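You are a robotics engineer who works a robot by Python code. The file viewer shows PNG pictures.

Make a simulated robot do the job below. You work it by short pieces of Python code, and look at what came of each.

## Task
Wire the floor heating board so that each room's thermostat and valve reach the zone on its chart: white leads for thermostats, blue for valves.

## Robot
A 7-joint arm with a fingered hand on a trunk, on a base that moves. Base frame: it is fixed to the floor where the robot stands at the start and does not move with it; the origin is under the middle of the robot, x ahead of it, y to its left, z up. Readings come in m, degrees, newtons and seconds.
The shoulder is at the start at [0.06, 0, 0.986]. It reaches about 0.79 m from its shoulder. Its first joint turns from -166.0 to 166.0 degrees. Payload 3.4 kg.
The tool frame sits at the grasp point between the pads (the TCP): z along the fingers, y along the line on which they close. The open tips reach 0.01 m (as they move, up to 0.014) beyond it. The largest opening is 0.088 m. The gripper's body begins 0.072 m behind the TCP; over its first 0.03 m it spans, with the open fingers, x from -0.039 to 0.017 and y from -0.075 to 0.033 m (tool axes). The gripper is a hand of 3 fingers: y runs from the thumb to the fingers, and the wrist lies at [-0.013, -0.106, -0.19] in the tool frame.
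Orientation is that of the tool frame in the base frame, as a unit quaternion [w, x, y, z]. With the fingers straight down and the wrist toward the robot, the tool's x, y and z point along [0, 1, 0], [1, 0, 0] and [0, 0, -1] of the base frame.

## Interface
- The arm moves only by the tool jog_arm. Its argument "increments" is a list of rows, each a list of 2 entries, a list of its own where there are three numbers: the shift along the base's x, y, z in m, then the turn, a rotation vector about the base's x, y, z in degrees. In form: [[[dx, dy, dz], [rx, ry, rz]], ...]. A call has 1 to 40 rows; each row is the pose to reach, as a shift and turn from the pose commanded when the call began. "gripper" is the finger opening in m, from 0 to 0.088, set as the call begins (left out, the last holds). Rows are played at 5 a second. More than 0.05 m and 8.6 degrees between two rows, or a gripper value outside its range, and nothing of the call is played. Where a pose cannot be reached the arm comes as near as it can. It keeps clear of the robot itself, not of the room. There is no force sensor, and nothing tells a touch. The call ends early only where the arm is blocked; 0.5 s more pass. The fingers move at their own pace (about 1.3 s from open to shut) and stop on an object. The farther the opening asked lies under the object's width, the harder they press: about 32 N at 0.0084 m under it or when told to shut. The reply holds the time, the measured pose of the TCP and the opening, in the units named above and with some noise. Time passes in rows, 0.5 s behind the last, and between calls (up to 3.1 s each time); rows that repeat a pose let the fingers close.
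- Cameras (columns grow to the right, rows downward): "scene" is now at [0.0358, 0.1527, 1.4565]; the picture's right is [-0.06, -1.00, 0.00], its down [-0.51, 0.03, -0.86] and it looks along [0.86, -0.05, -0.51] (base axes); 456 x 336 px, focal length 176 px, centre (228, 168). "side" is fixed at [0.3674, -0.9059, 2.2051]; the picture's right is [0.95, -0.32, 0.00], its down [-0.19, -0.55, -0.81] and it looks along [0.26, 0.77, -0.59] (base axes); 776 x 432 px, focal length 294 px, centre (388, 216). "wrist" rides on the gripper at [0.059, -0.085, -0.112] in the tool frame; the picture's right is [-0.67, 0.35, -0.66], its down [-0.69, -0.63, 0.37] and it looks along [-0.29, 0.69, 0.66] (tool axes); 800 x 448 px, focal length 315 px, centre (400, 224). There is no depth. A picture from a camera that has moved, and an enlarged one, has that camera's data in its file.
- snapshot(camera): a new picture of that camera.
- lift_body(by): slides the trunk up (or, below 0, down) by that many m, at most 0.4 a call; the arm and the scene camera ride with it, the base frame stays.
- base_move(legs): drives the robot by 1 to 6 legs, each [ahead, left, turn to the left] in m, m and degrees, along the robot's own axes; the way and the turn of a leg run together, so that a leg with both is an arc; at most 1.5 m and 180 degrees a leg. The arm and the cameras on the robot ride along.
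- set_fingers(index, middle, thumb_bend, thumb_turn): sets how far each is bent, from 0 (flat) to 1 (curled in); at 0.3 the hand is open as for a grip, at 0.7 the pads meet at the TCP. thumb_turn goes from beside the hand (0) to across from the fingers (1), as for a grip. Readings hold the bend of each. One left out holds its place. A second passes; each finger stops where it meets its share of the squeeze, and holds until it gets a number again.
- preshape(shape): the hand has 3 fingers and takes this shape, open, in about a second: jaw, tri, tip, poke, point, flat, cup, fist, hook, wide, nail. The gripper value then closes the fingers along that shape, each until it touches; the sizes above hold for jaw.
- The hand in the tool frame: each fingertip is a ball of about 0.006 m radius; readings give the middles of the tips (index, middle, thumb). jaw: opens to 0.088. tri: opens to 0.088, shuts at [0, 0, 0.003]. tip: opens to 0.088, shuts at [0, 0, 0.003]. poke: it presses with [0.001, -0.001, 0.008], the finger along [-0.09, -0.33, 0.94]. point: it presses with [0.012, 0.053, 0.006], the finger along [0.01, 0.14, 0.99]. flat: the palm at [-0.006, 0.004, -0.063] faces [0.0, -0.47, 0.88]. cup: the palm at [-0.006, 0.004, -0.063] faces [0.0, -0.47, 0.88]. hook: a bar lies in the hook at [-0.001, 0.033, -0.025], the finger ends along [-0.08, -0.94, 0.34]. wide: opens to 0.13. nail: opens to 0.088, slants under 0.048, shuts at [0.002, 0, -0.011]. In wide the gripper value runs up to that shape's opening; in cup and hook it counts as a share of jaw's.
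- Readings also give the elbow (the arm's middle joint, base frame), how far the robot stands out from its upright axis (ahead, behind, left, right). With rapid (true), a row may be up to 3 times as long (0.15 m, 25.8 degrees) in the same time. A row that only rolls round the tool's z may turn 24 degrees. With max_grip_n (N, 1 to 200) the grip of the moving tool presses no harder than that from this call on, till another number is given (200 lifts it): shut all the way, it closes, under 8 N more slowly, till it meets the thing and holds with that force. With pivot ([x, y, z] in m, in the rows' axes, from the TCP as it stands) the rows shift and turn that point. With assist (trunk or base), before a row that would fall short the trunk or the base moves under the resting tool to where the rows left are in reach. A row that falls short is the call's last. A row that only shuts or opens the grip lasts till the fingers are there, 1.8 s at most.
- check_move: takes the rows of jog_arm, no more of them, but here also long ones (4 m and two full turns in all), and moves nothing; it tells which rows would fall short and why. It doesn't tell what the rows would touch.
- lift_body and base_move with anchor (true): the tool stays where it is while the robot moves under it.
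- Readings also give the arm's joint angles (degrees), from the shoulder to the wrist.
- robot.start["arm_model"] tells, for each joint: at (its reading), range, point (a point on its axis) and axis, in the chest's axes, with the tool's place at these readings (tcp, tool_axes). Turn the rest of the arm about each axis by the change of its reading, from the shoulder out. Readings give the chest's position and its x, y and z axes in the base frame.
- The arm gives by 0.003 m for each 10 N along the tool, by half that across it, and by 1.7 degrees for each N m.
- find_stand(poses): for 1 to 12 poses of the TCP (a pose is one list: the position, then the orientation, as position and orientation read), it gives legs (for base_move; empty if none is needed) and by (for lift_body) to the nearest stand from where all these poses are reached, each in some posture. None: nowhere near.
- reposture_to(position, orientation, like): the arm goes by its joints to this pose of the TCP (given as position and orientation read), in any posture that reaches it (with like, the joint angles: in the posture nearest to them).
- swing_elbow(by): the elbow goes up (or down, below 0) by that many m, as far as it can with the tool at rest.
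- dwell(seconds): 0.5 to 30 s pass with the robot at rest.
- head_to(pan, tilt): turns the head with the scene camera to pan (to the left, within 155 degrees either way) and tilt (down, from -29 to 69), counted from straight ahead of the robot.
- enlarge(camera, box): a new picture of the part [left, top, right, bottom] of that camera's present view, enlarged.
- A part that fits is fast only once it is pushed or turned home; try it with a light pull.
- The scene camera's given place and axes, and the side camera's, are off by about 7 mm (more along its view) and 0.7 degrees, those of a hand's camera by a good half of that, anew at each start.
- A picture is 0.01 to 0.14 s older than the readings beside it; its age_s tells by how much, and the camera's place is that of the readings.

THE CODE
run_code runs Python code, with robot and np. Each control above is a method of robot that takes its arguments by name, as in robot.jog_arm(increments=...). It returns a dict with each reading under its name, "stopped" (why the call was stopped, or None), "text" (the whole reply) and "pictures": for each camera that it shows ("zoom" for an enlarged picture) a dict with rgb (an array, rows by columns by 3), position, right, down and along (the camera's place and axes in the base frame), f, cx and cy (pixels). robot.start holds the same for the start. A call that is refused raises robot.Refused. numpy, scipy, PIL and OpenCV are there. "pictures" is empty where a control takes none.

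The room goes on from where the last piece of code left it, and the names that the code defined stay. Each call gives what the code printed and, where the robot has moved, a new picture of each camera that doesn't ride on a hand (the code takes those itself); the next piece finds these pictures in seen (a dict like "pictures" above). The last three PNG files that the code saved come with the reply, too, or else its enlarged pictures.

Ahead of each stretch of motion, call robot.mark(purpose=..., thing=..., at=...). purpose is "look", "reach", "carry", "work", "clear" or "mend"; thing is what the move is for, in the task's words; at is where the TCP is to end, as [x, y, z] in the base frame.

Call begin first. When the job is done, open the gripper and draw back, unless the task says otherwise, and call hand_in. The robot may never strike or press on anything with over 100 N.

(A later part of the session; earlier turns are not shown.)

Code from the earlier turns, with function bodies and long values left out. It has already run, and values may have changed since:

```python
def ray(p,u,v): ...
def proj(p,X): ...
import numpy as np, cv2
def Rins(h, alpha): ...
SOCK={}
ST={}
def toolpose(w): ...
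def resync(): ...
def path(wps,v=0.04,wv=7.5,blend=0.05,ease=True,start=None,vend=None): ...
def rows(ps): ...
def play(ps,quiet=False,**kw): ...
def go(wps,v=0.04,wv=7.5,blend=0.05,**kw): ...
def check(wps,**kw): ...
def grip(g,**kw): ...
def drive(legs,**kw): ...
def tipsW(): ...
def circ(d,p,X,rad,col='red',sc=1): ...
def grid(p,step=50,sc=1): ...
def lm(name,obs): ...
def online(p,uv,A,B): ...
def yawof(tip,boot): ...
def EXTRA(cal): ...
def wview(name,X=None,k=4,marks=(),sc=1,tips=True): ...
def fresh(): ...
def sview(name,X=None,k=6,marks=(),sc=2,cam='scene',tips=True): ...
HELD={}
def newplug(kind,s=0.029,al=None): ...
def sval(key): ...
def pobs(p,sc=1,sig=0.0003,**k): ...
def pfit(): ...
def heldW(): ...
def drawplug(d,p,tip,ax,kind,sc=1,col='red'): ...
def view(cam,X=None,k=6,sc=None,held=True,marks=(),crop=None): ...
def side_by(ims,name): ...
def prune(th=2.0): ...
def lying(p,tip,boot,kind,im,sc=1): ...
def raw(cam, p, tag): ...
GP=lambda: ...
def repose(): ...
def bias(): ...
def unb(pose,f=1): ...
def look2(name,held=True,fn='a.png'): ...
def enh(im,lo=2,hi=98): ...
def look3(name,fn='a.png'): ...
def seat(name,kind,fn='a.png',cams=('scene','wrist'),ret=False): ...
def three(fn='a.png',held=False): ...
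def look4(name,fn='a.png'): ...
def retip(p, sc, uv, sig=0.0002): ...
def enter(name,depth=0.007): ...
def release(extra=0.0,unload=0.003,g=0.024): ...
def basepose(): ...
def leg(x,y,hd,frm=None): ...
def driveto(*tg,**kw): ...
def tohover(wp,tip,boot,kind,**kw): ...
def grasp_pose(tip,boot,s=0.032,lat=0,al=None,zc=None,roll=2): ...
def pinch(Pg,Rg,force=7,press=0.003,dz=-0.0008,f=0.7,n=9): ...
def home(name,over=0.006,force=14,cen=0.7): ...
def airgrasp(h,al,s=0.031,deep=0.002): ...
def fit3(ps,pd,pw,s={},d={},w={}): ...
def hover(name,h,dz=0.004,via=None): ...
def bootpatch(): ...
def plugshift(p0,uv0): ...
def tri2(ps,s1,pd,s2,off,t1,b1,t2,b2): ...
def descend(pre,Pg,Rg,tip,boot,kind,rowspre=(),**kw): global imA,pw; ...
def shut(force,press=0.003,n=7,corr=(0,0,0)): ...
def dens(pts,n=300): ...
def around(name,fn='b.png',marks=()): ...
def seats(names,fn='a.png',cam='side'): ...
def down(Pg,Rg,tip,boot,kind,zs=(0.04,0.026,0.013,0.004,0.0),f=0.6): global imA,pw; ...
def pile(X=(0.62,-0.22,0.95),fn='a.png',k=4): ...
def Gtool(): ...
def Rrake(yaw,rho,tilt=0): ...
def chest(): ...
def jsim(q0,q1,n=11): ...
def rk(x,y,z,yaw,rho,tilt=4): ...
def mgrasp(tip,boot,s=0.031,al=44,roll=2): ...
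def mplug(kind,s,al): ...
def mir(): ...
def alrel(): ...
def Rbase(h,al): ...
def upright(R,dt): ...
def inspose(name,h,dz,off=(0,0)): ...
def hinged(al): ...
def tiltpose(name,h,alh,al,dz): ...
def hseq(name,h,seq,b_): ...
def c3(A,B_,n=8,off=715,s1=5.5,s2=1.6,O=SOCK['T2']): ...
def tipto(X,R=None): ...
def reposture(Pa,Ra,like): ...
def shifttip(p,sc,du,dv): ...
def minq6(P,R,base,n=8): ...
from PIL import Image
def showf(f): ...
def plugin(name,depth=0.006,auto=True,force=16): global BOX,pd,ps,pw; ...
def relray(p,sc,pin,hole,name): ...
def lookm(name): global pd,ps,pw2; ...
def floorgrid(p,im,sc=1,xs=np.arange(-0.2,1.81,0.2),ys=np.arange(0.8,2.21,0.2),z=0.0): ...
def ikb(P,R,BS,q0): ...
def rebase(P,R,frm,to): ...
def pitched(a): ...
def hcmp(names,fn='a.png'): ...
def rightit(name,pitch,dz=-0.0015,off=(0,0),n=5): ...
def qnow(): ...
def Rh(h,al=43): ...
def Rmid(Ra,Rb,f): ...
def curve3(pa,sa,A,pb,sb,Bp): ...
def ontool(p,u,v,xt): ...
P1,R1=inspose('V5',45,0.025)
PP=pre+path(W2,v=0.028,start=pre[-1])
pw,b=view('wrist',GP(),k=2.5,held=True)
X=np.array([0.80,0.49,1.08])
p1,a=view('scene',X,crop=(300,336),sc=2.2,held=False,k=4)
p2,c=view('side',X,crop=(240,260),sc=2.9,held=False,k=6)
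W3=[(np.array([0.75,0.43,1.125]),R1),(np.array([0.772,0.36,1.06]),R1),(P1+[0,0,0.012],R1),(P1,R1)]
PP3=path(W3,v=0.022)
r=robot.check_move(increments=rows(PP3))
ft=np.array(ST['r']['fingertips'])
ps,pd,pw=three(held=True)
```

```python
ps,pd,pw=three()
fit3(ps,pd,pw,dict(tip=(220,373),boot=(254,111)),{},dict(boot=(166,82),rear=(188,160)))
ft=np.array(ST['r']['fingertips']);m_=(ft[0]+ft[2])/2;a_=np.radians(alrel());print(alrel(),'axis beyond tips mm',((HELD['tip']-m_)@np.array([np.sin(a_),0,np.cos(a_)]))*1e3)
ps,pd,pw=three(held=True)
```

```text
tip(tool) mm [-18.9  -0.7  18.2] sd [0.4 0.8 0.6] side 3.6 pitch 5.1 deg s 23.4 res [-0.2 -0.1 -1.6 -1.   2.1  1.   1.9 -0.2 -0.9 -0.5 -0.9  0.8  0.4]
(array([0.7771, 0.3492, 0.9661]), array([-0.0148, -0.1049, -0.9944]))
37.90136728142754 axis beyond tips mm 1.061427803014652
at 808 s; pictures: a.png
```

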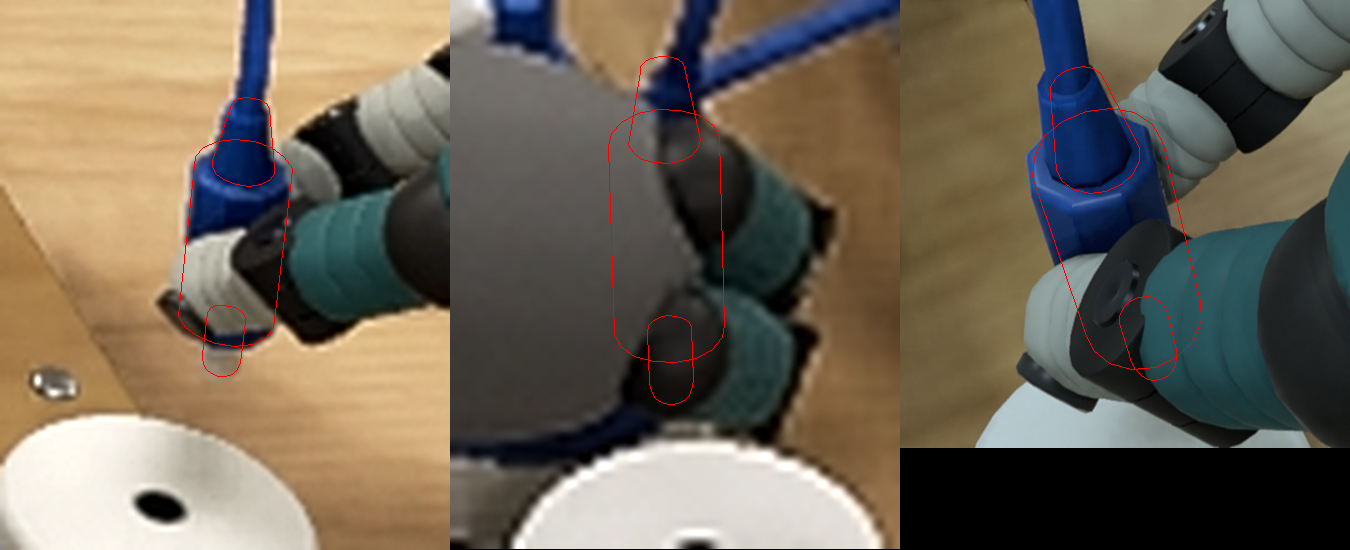

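```python
from scipy.optimize import least_squares
def myfit(obs,sside=2.5):
    ft=np.array(ST['r']['fingertips']);m_=(ft[0]+ft[2])/2
    def mod(x):
        a,sd=np.radians(x[3]),np.radians(x[4]);d=np.array([-np.cos(a)*np.cos(sd),np.sin(sd),np.sin(a)*np.cos(sd)]);return x[:3]*1e-3,d
    def res(x):
        t,d=mod(x);out=[]
        for p,sc,s,uv,sig in obs:
            X=ST['P']+ST['R']@(t-d*s);o,r=ray(p,uv[0]/sc,uv[1]/sc);v=X-o;out+=list((v-r*(v@r))/sig)
        c=t-d*((t-m_)@d);out+=[(c[1]-m_[1])/0.0007,(x[4]-2)/sside]
        return np.array(out)
    r=least_squares(res,np.r_[HELD['tip']*1e3,alrel(),2.0]);J=r.jac;print(np.round(r.x,1),'sd',np.round(np.sqrt(np.diag(np.linalg.inv(J.T@J))),1),'res',np.round(r.fun,1))
    return mod(r.x)
t_,dd=myfit([(ps,5,0.001,(220,371),0.0005),(ps,5,0.046,(254,111),0.0005),(ps,5,0.036,(240,168),0.0005),(pw,1,0.046,(166,82),0.0003),(pw,1,0.036,(188,160),0.0003)])
HELD['tip'],HELD['d']=t_,dd
a_=np.radians(alrel());print(alrel(),'axis beyond tips mm',((HELD['tip']-m_)@np.array([np.sin(a_),0,np.cos(a_)]))*1e3,heldW())
ps,pd,pw=three(held=True)
```

```text
[-19.2  -1.1  18.3  36.6   2.6] sd [0.5 0.8 0.7 0.8 1. ] res [ 0.2  0.2  0.1  1.6  2.2  0.4  0.4  0.4  0.2 -0.9 -0.7 -0.7 -0.  -1.3  0.3 -1.1  0.2]
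36.551624112289524 axis beyond tips mm 1.5536317570002343 (array([0.7767, 0.3494, 0.9658]), array([-0.0442, -0.1087, -0.9931]))
at 808 s; pictures: a.png
```

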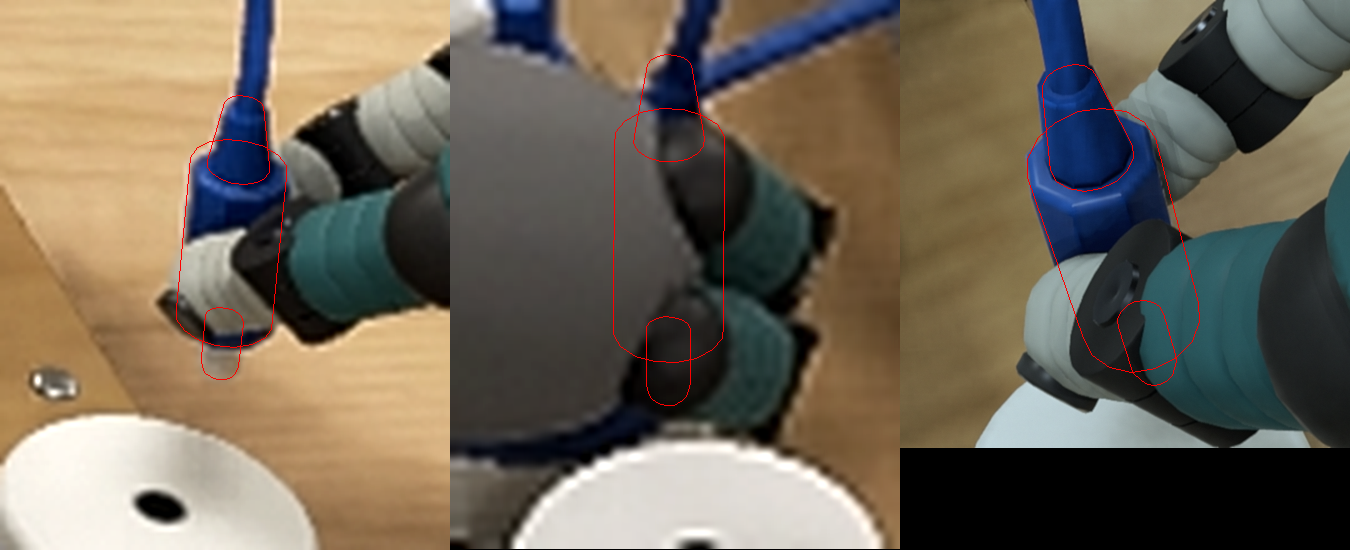

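```python
P2,R2=inspose('V5',45,0.004);print(robot.check_move(increments=rows(path([(P2,R2)])))['text'])
hover('V5',45)
ps,pd,pw=look4('V5')
print(np.array(proj(ps,SOCK['V5']))*11, np.array(proj(ps,heldW()[0]))*11)
```

```text
every row is in reach
fingertips at the last pose, as now bent (base frame): [[0.788, 0.342, 0.966], [0.748, 0.318, 0.991], [0.771, 0.355, 0.966]]
t 809.4 P [0.7811 0.3461 0.9667] gap 0.0011 q [78 40 63 98  6  9 20] | off mm [ 0.  -1.4 -1.2] deg [ 0.2 -0.2  0. ]
[[-0.0002, 0.0093, 0.0038], [-0.007, -0.0031, -0.0469], [-0.0021, -0.0121, 0.0022]]
tip-hole mm [ 1.2 -0.6  1.9] axis [ 0.0035  0.0037 -1.    ]
[186.9403 320.1598] [194.2036 285.6374]
at 809 s; pictures: scene, side, a.png
```

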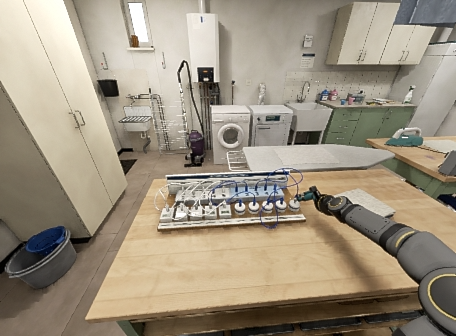

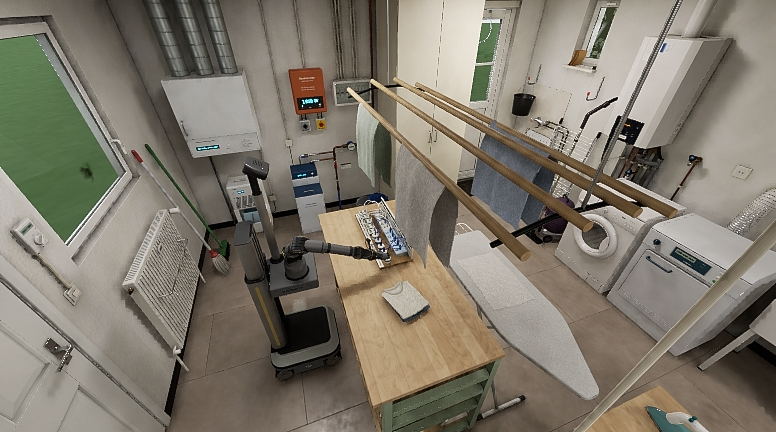

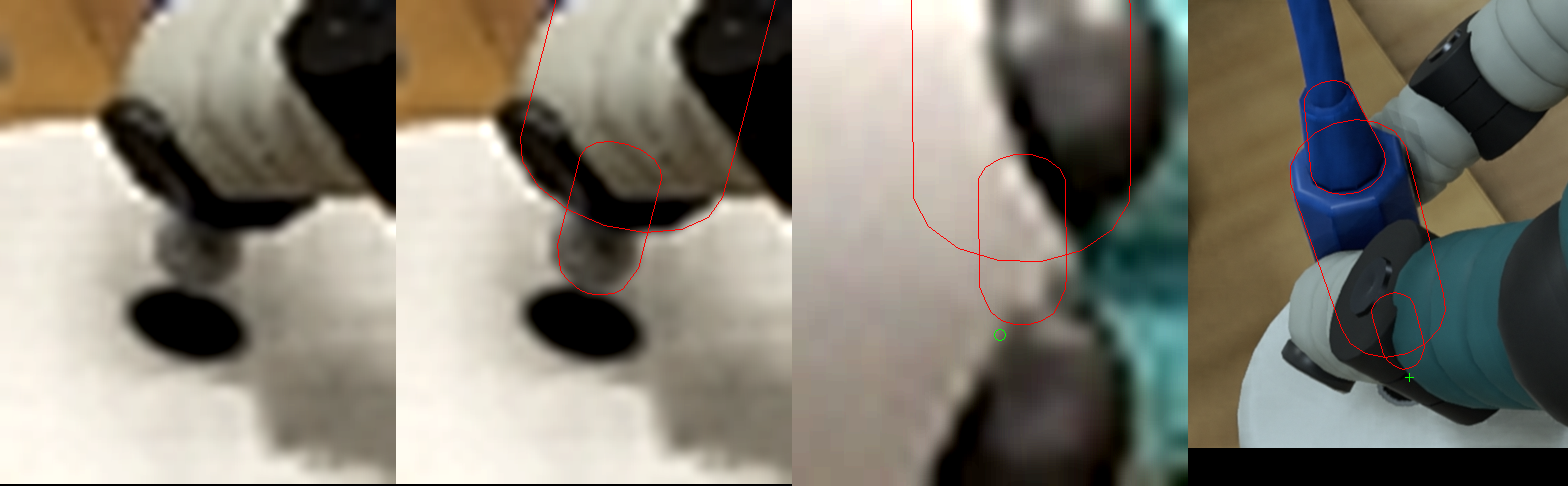

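```python
shifttip(ps,11,-6,-5)
ok=plugin('V5',depth=0.005,force=15);print(ok)
if ok: hcmp(['V3','V4','V5'],'b.png')
```

```text
retip [0.3 0.3 0.2]
shift [-1.5  0.3 -2. ]
t 811.2 P [0.7768 0.3463 0.961 ] gap 0.0018 q [ 79  41  64 100   6   8  19] | off mm [-2.7 -1.5  1.2] deg [ 0.4 -0.2  0.1]
[[0.0017, 0.0082, 0.0035], [-0.0072, -0.0019, -0.0482], [-0.0008, -0.0126, 0.0034]] [-2.8 -0.  -3.6]
plug shift mm [-0.7 -0.6] score 0.87 depth -3.6
t 812.6 P [0.7785 0.3465 0.9524] gap 0.0025 q [ 78  43  63 100   5   7  19] | off mm [-3.  -1.3  5. ] deg [ 0.2 -0.4 -0. ]
[[0.0003, 0.0066, 0.0038], [-0.0073, -0.0012, -0.0487], [-0.0002, -0.011, 0.0034]] [ -1.    0.1 -12.3]
shift after (array([-1.8502, -2.1277]), 0.790749192237854)
True
at 813 s; pictures: scene, side, a.png, b.png
```

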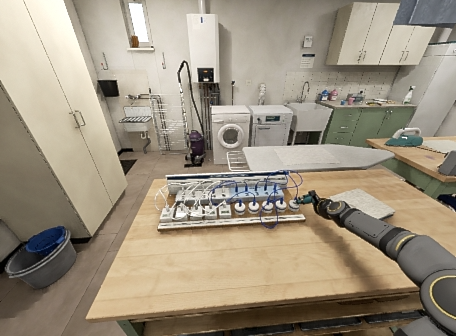

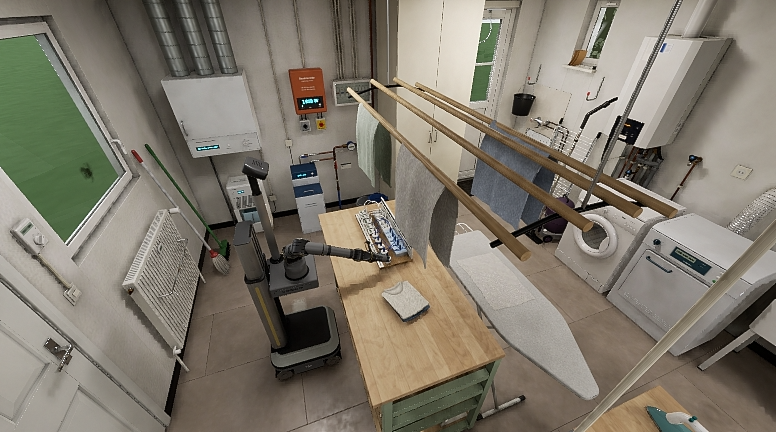

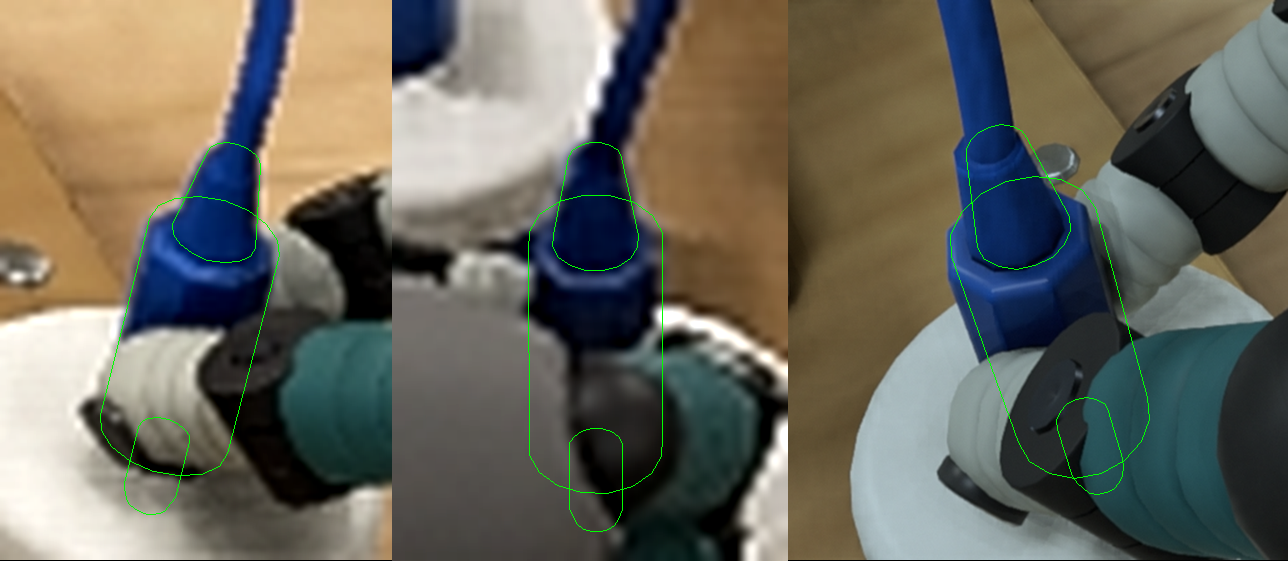

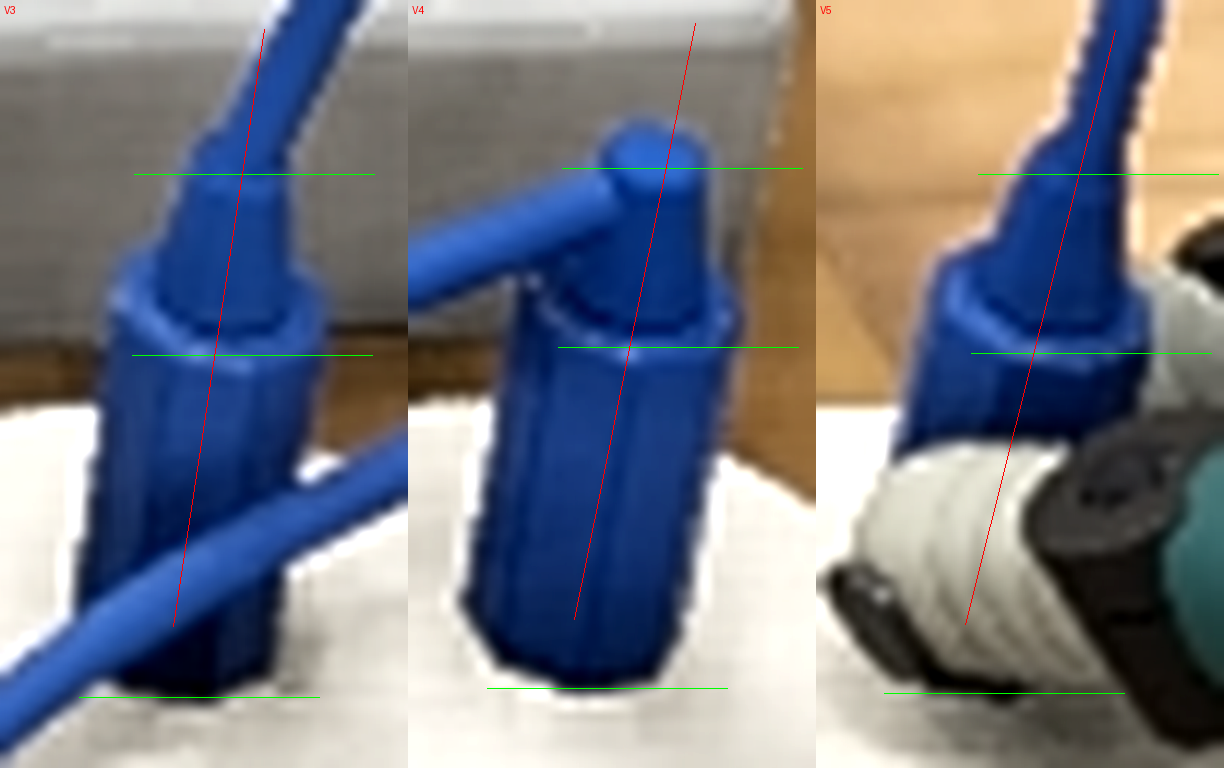

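```python
HELD.clear();pre,back=release(unload=0.005)
back=(back[0]+[-0.002,-0.001,0],back[1])
w2=(np.array([0.715,0.295,1.03]),back[1]);w3=(np.array([0.63,0.27,1.10]),Rins(35,50))
PA=pre+path([back,w2],start=pre[-1]);PB=path([w3],start=PA[-1])
r=robot.check_move(increments=rows(PA+PB));print(r['text'])
if r['text'].startswith('every'):
    robot.mark(purpose="clear", thing="blue lead's plug in the hall valve", at=[float(x) for x in w3[0]])
    play(PA,gripper=0.022,max_grip_n=9);play(PB,gripper=0.08)
    hcmp(['V1','V2','V3','V4','V5'],'a.png');hcmp(['ZV1','ZV2','ZV3','ZV4','ZV5'],'b.png')
    pile(np.array([0.80,0.50,0.96]),'c.png',4)
```

```text
every row is in reach
fingertips at the last pose, as now bent (base frame): [[0.636, 0.265, 1.097], [0.598, 0.25, 1.133], [0.624, 0.279, 1.098]]
t 814.5 P [0.7114 0.2942 1.0274] gap 0.0219 q [101  38  79 100   6  22  17] | off mm [-3.6 -0.8 -2.6] deg [ 0.2 -0.1 -0. ]
t 815.9 P [0.629  0.2686 1.0986] gap 0.0751 q [143  19 110 103   6  35  24] | off mm [-1.  -1.4 -1.4] deg [ 0.1 -0.3  0.1]
at 816 s; pictures: scene, side, c.png
```

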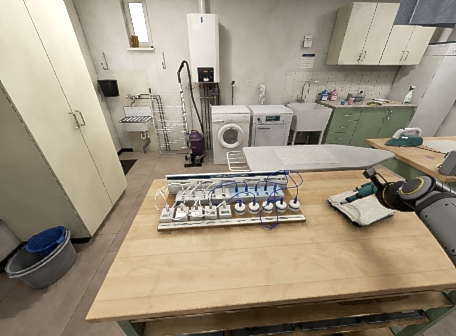

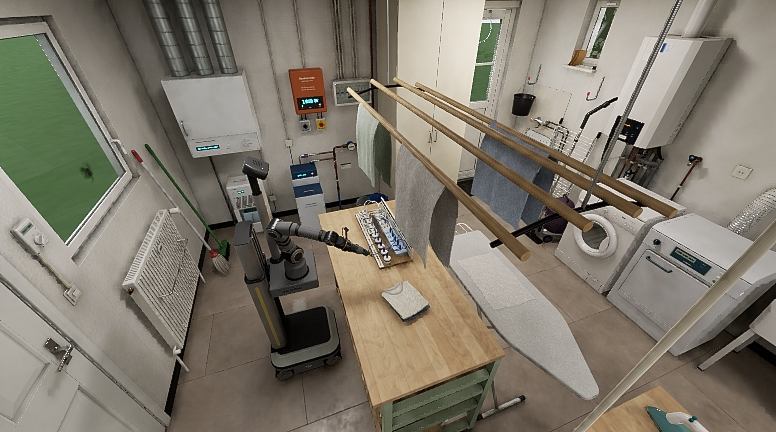

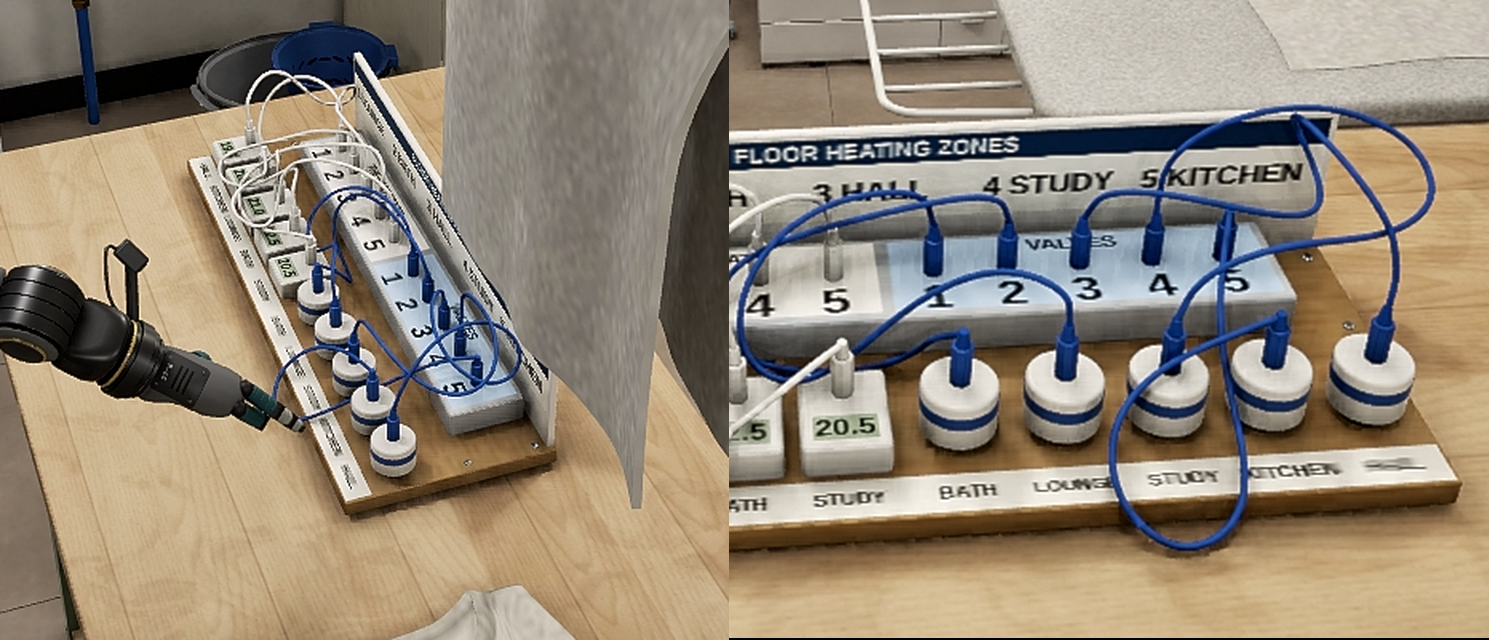

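```python
hcmp(['V1','V2','V3','V4','V5'],'t1.png');hcmp(['ZV1','ZV2','ZV3','ZV4','ZV5'],'t2.png')
import os
for f,g in (('t1.png','a.png'),('t2.png','b.png')):
    im=Image.open(f);im=im.resize((im.width*3//4,im.height*3//4),Image.LANCZOS);os.remove(f);im.save(g)
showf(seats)
```

```text
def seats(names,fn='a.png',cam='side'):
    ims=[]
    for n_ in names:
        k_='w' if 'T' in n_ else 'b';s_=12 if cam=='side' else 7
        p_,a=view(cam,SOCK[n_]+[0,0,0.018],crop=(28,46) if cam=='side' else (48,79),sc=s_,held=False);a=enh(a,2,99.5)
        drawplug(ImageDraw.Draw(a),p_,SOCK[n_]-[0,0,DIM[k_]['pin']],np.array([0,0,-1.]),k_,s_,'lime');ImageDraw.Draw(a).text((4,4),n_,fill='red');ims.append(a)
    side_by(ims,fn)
at 816 s; pictures: a.png, b.png
```

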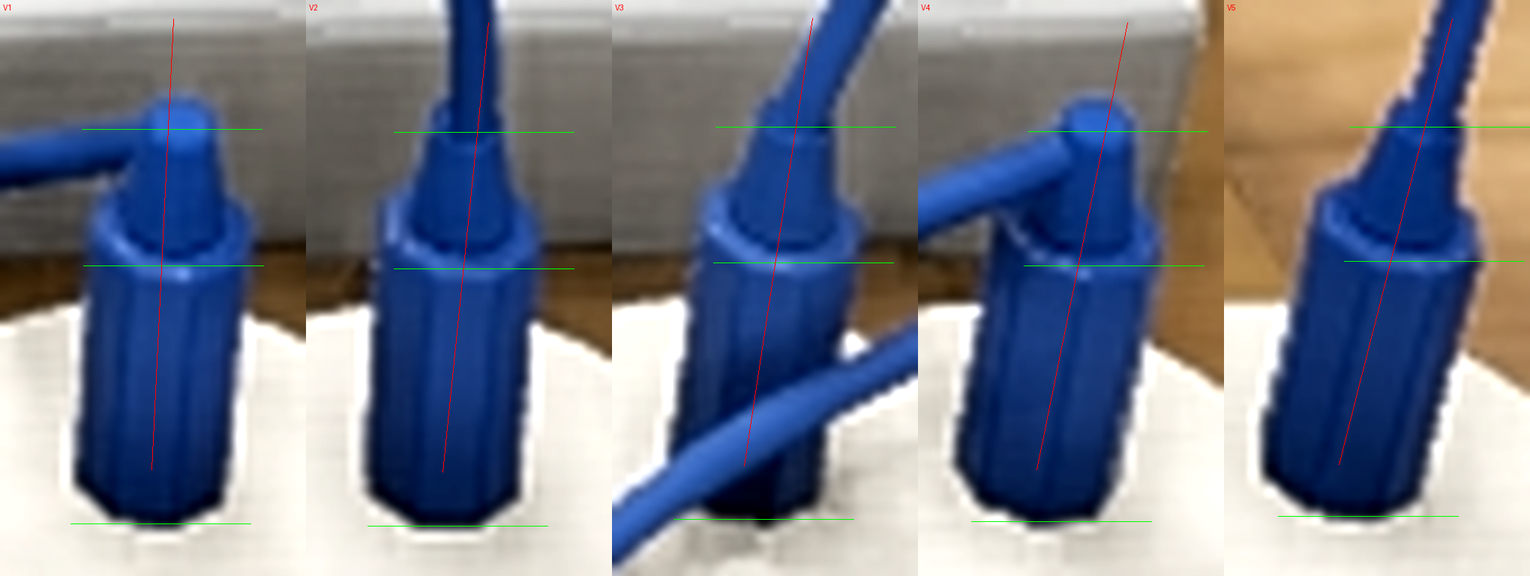

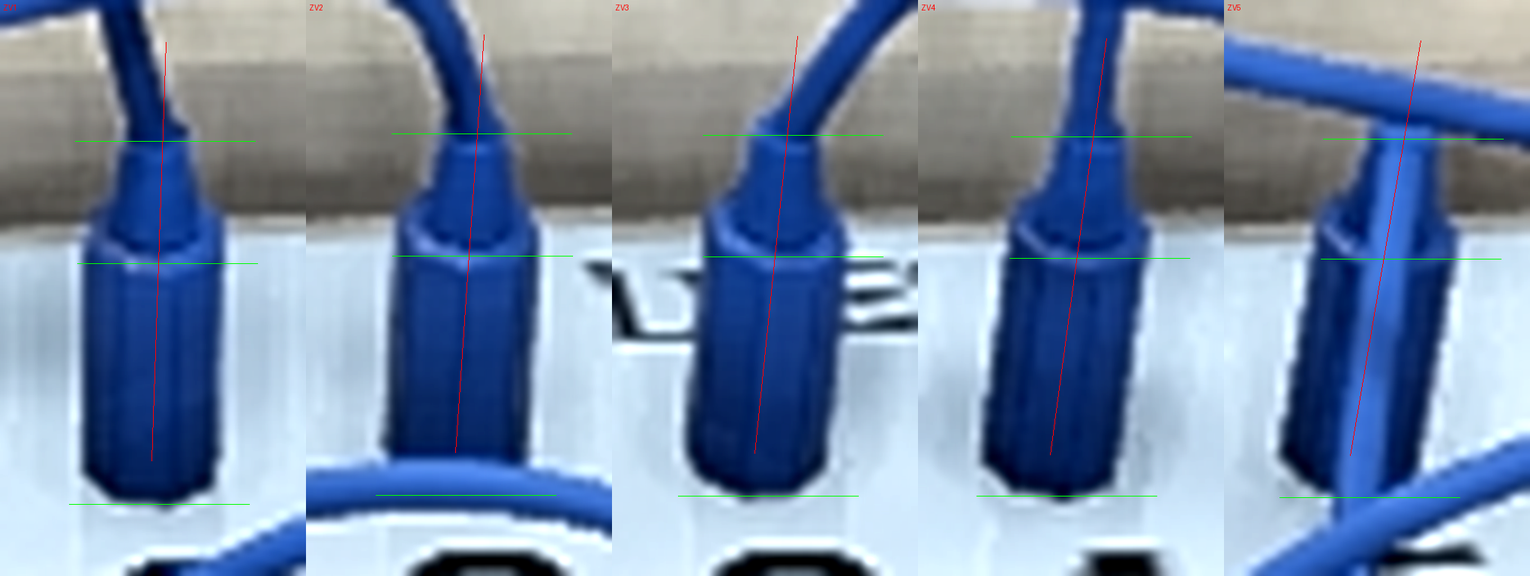

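```python
hcmp(['T1','T2','T3','T4','T5'],'t1.png');hcmp(['ZT1','ZT2','ZT3','ZT4','ZT5'],'t2.png')
for f,g in (('t1.png','a.png'),('t2.png','b.png')):
    im=Image.open(f);im=im.resize((im.width*3//4,im.height*3//4),Image.LANCZOS);os.remove(f);im.save(g)
X=np.array([0.81,0.78,0.945])
p1,a=view('scene',X,crop=(456,336),sc=2.1,held=False,k=5.5);p2,c=view('side',X,crop=(190,220),sc=3.2,held=False,k=6)
side_by([enh(a,0.5,99.8),enh(c,0.5,99.8)],'c.png')
```

```text
at 816 s; pictures: a.png, b.png, c.png
```

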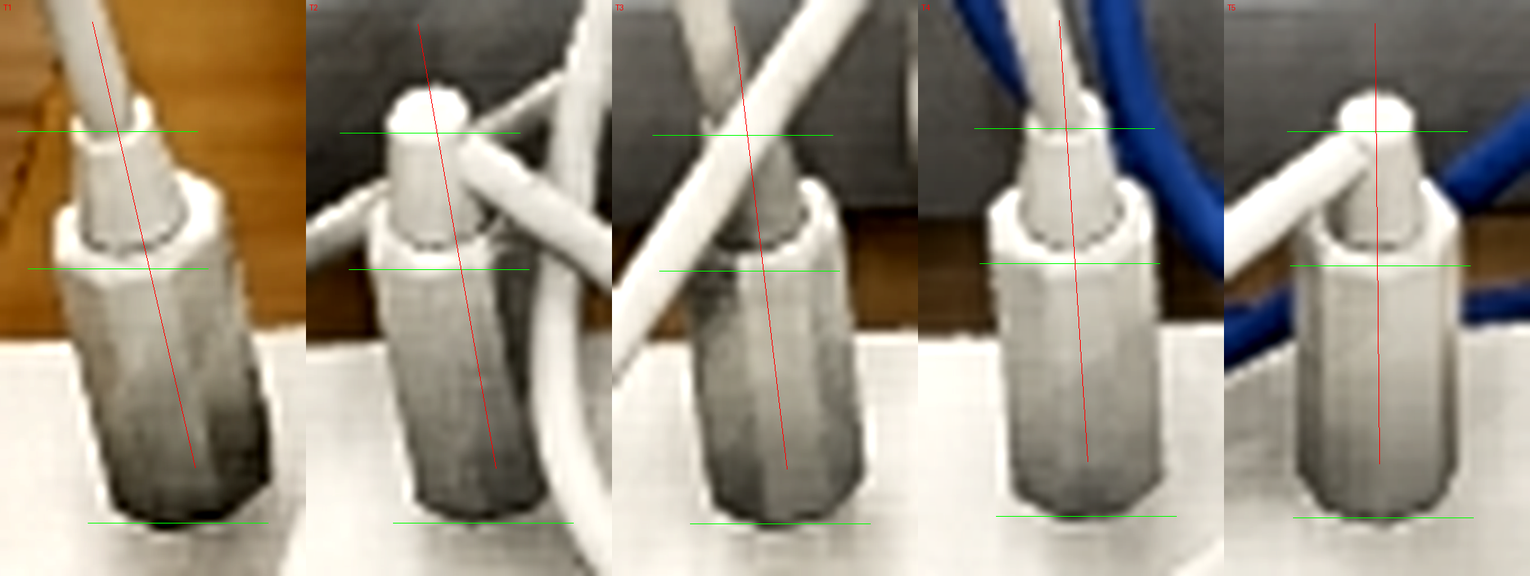

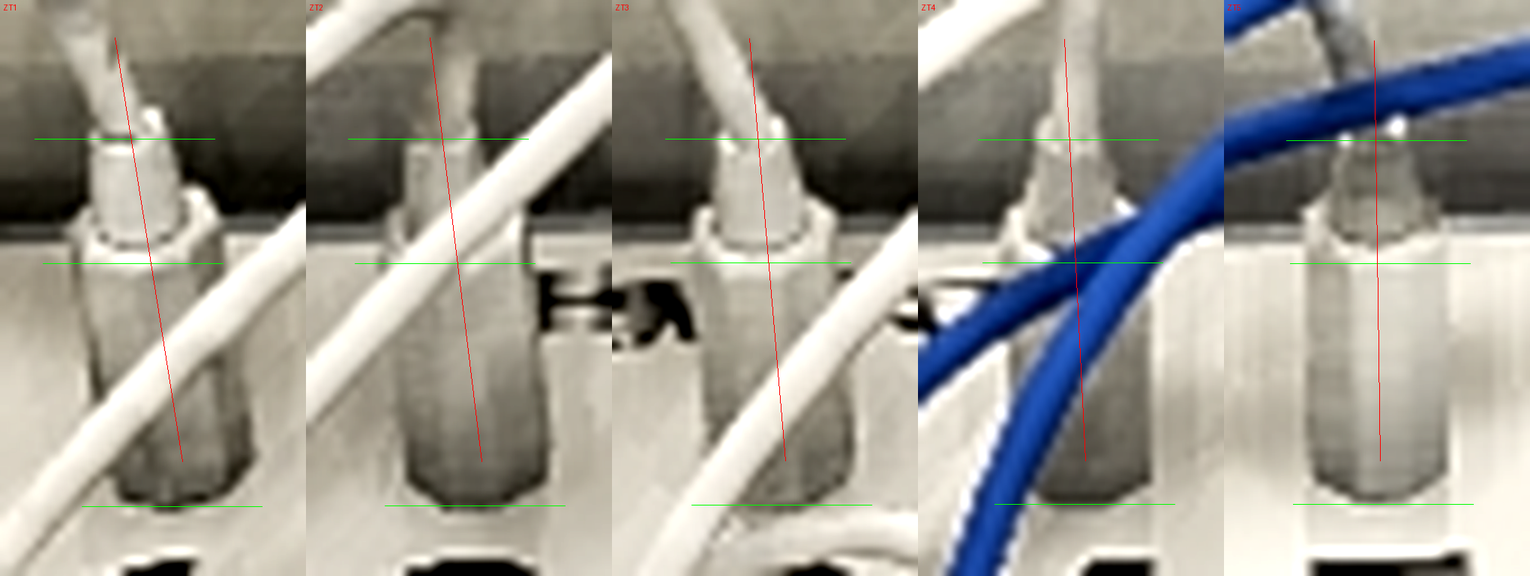

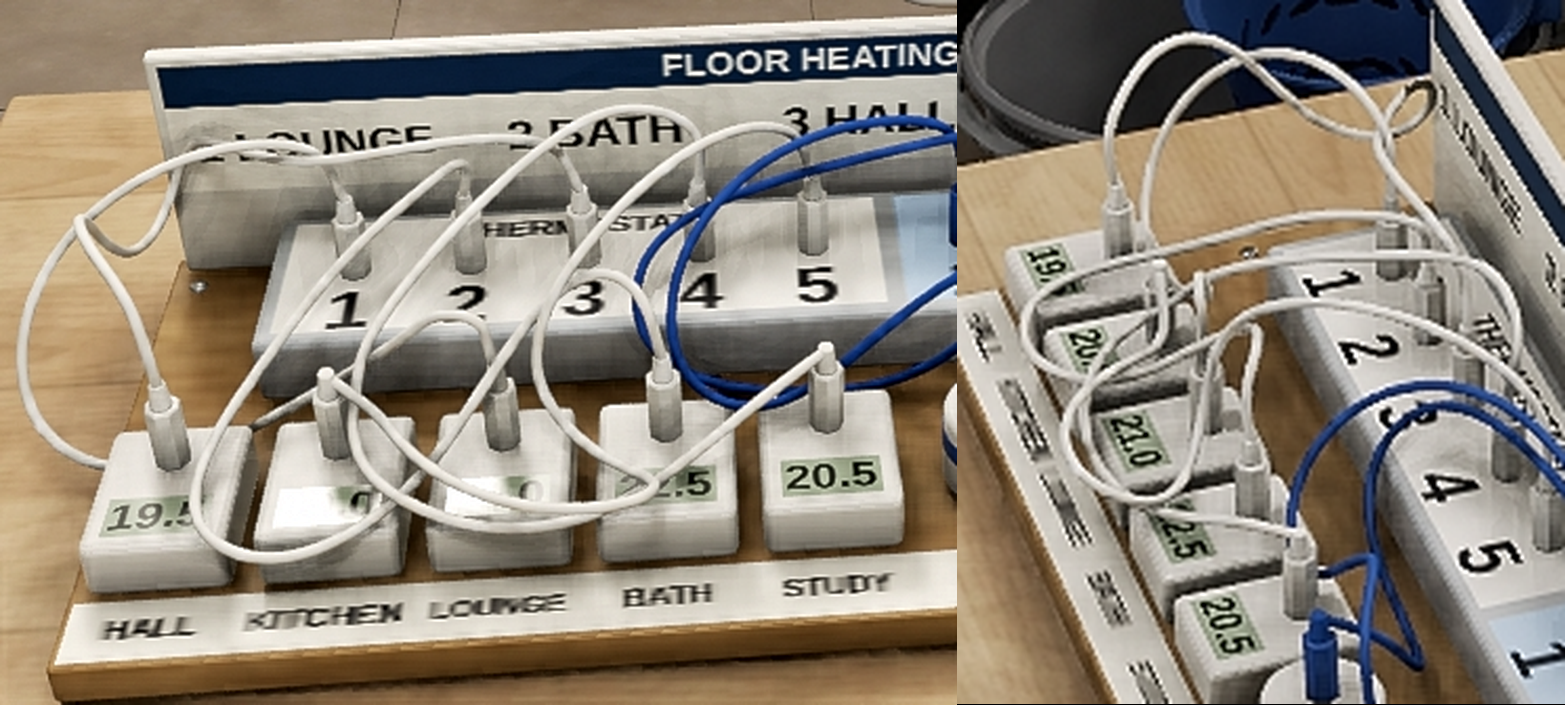

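```python
def avgview(cam,X,crop,sc,n=6,**k):
    L=[view(cam,X,crop=crop,sc=sc,held=False,**k) for i in range(n)]
    return L[0][0],Image.fromarray(np.mean([np.array(l[1],float) for l in L],0).astype(np.uint8))
p,a=avgview('scene',(SOCK['ZT5']+SOCK['ZT4'])/2+[0,0,0.017],(130,70),11);enh(a,1,99).save('a.png')
seats(['ZT2','ZT3','ZT4','ZT5'],'b.png','side')
X=SOCK['ZT5']+[0,0,0.018];pw,b=avgview('wrist',X,(500,448),1.6,n=3,k=6);b=enh(b,1,99.5)
side_by([b],'c.png');print([np.round(SOCK['ZT%d'%i],4) for i in range(1,6)])
```

```text
[array([0.8789, 0.8359, 0.9304]), array([0.8797, 0.7899, 0.9304]), array([0.8806, 0.7439, 0.9304]), array([0.8814, 0.6978, 0.9304]), array([0.8823, 0.6518, 0.9304])]
at 816 s; pictures: a.png, b.png, c.png
```

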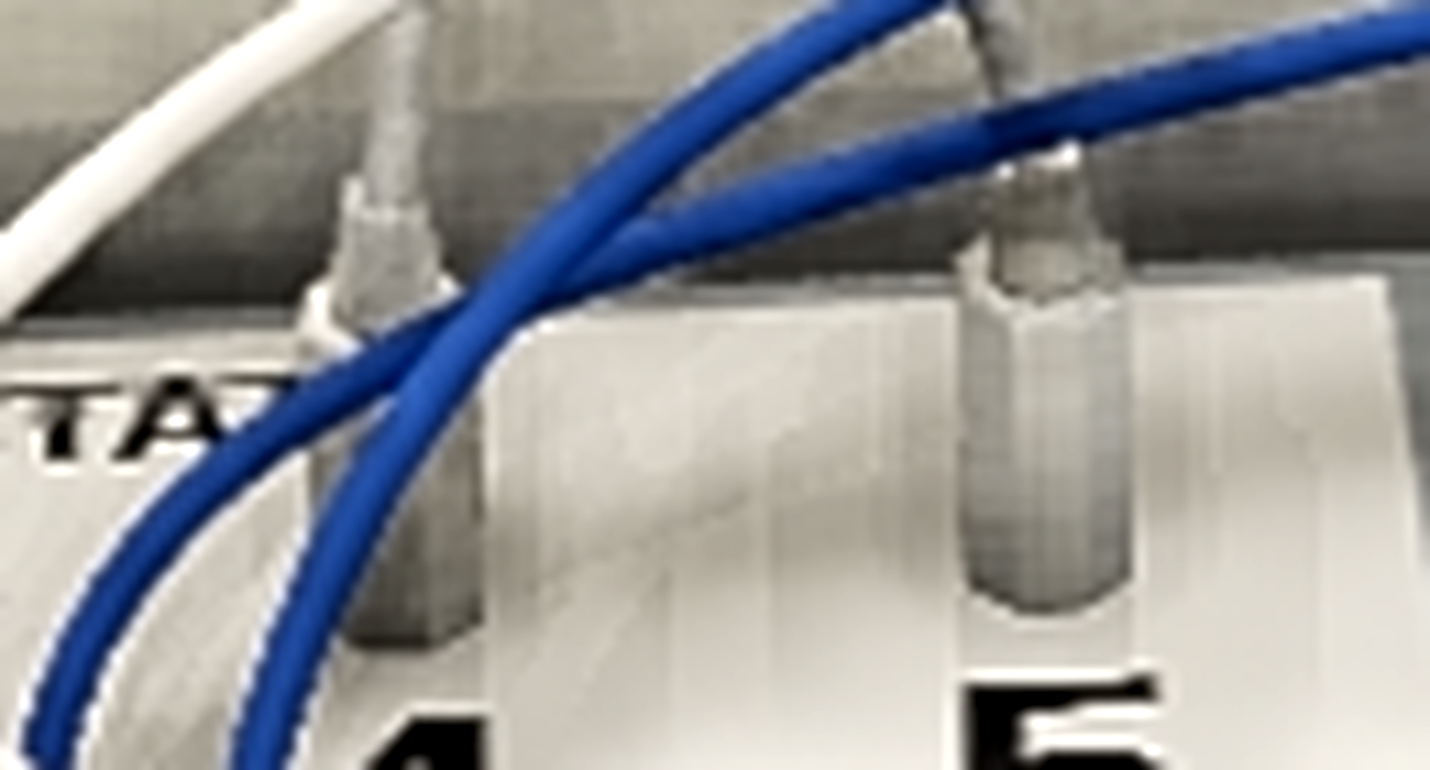

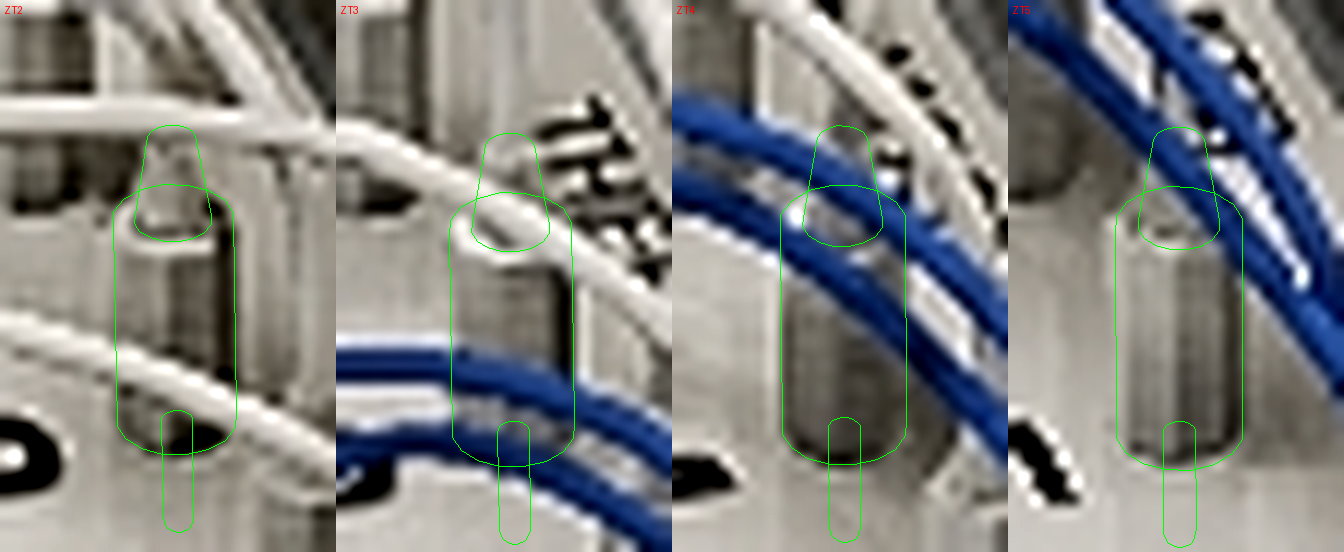

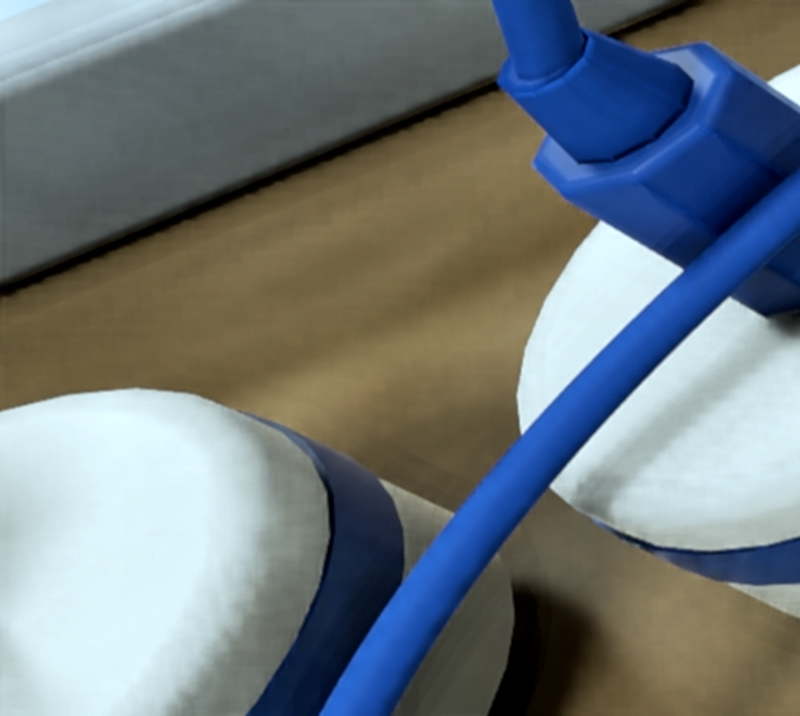

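Request:
hand_in()

```text
Handed in.
```

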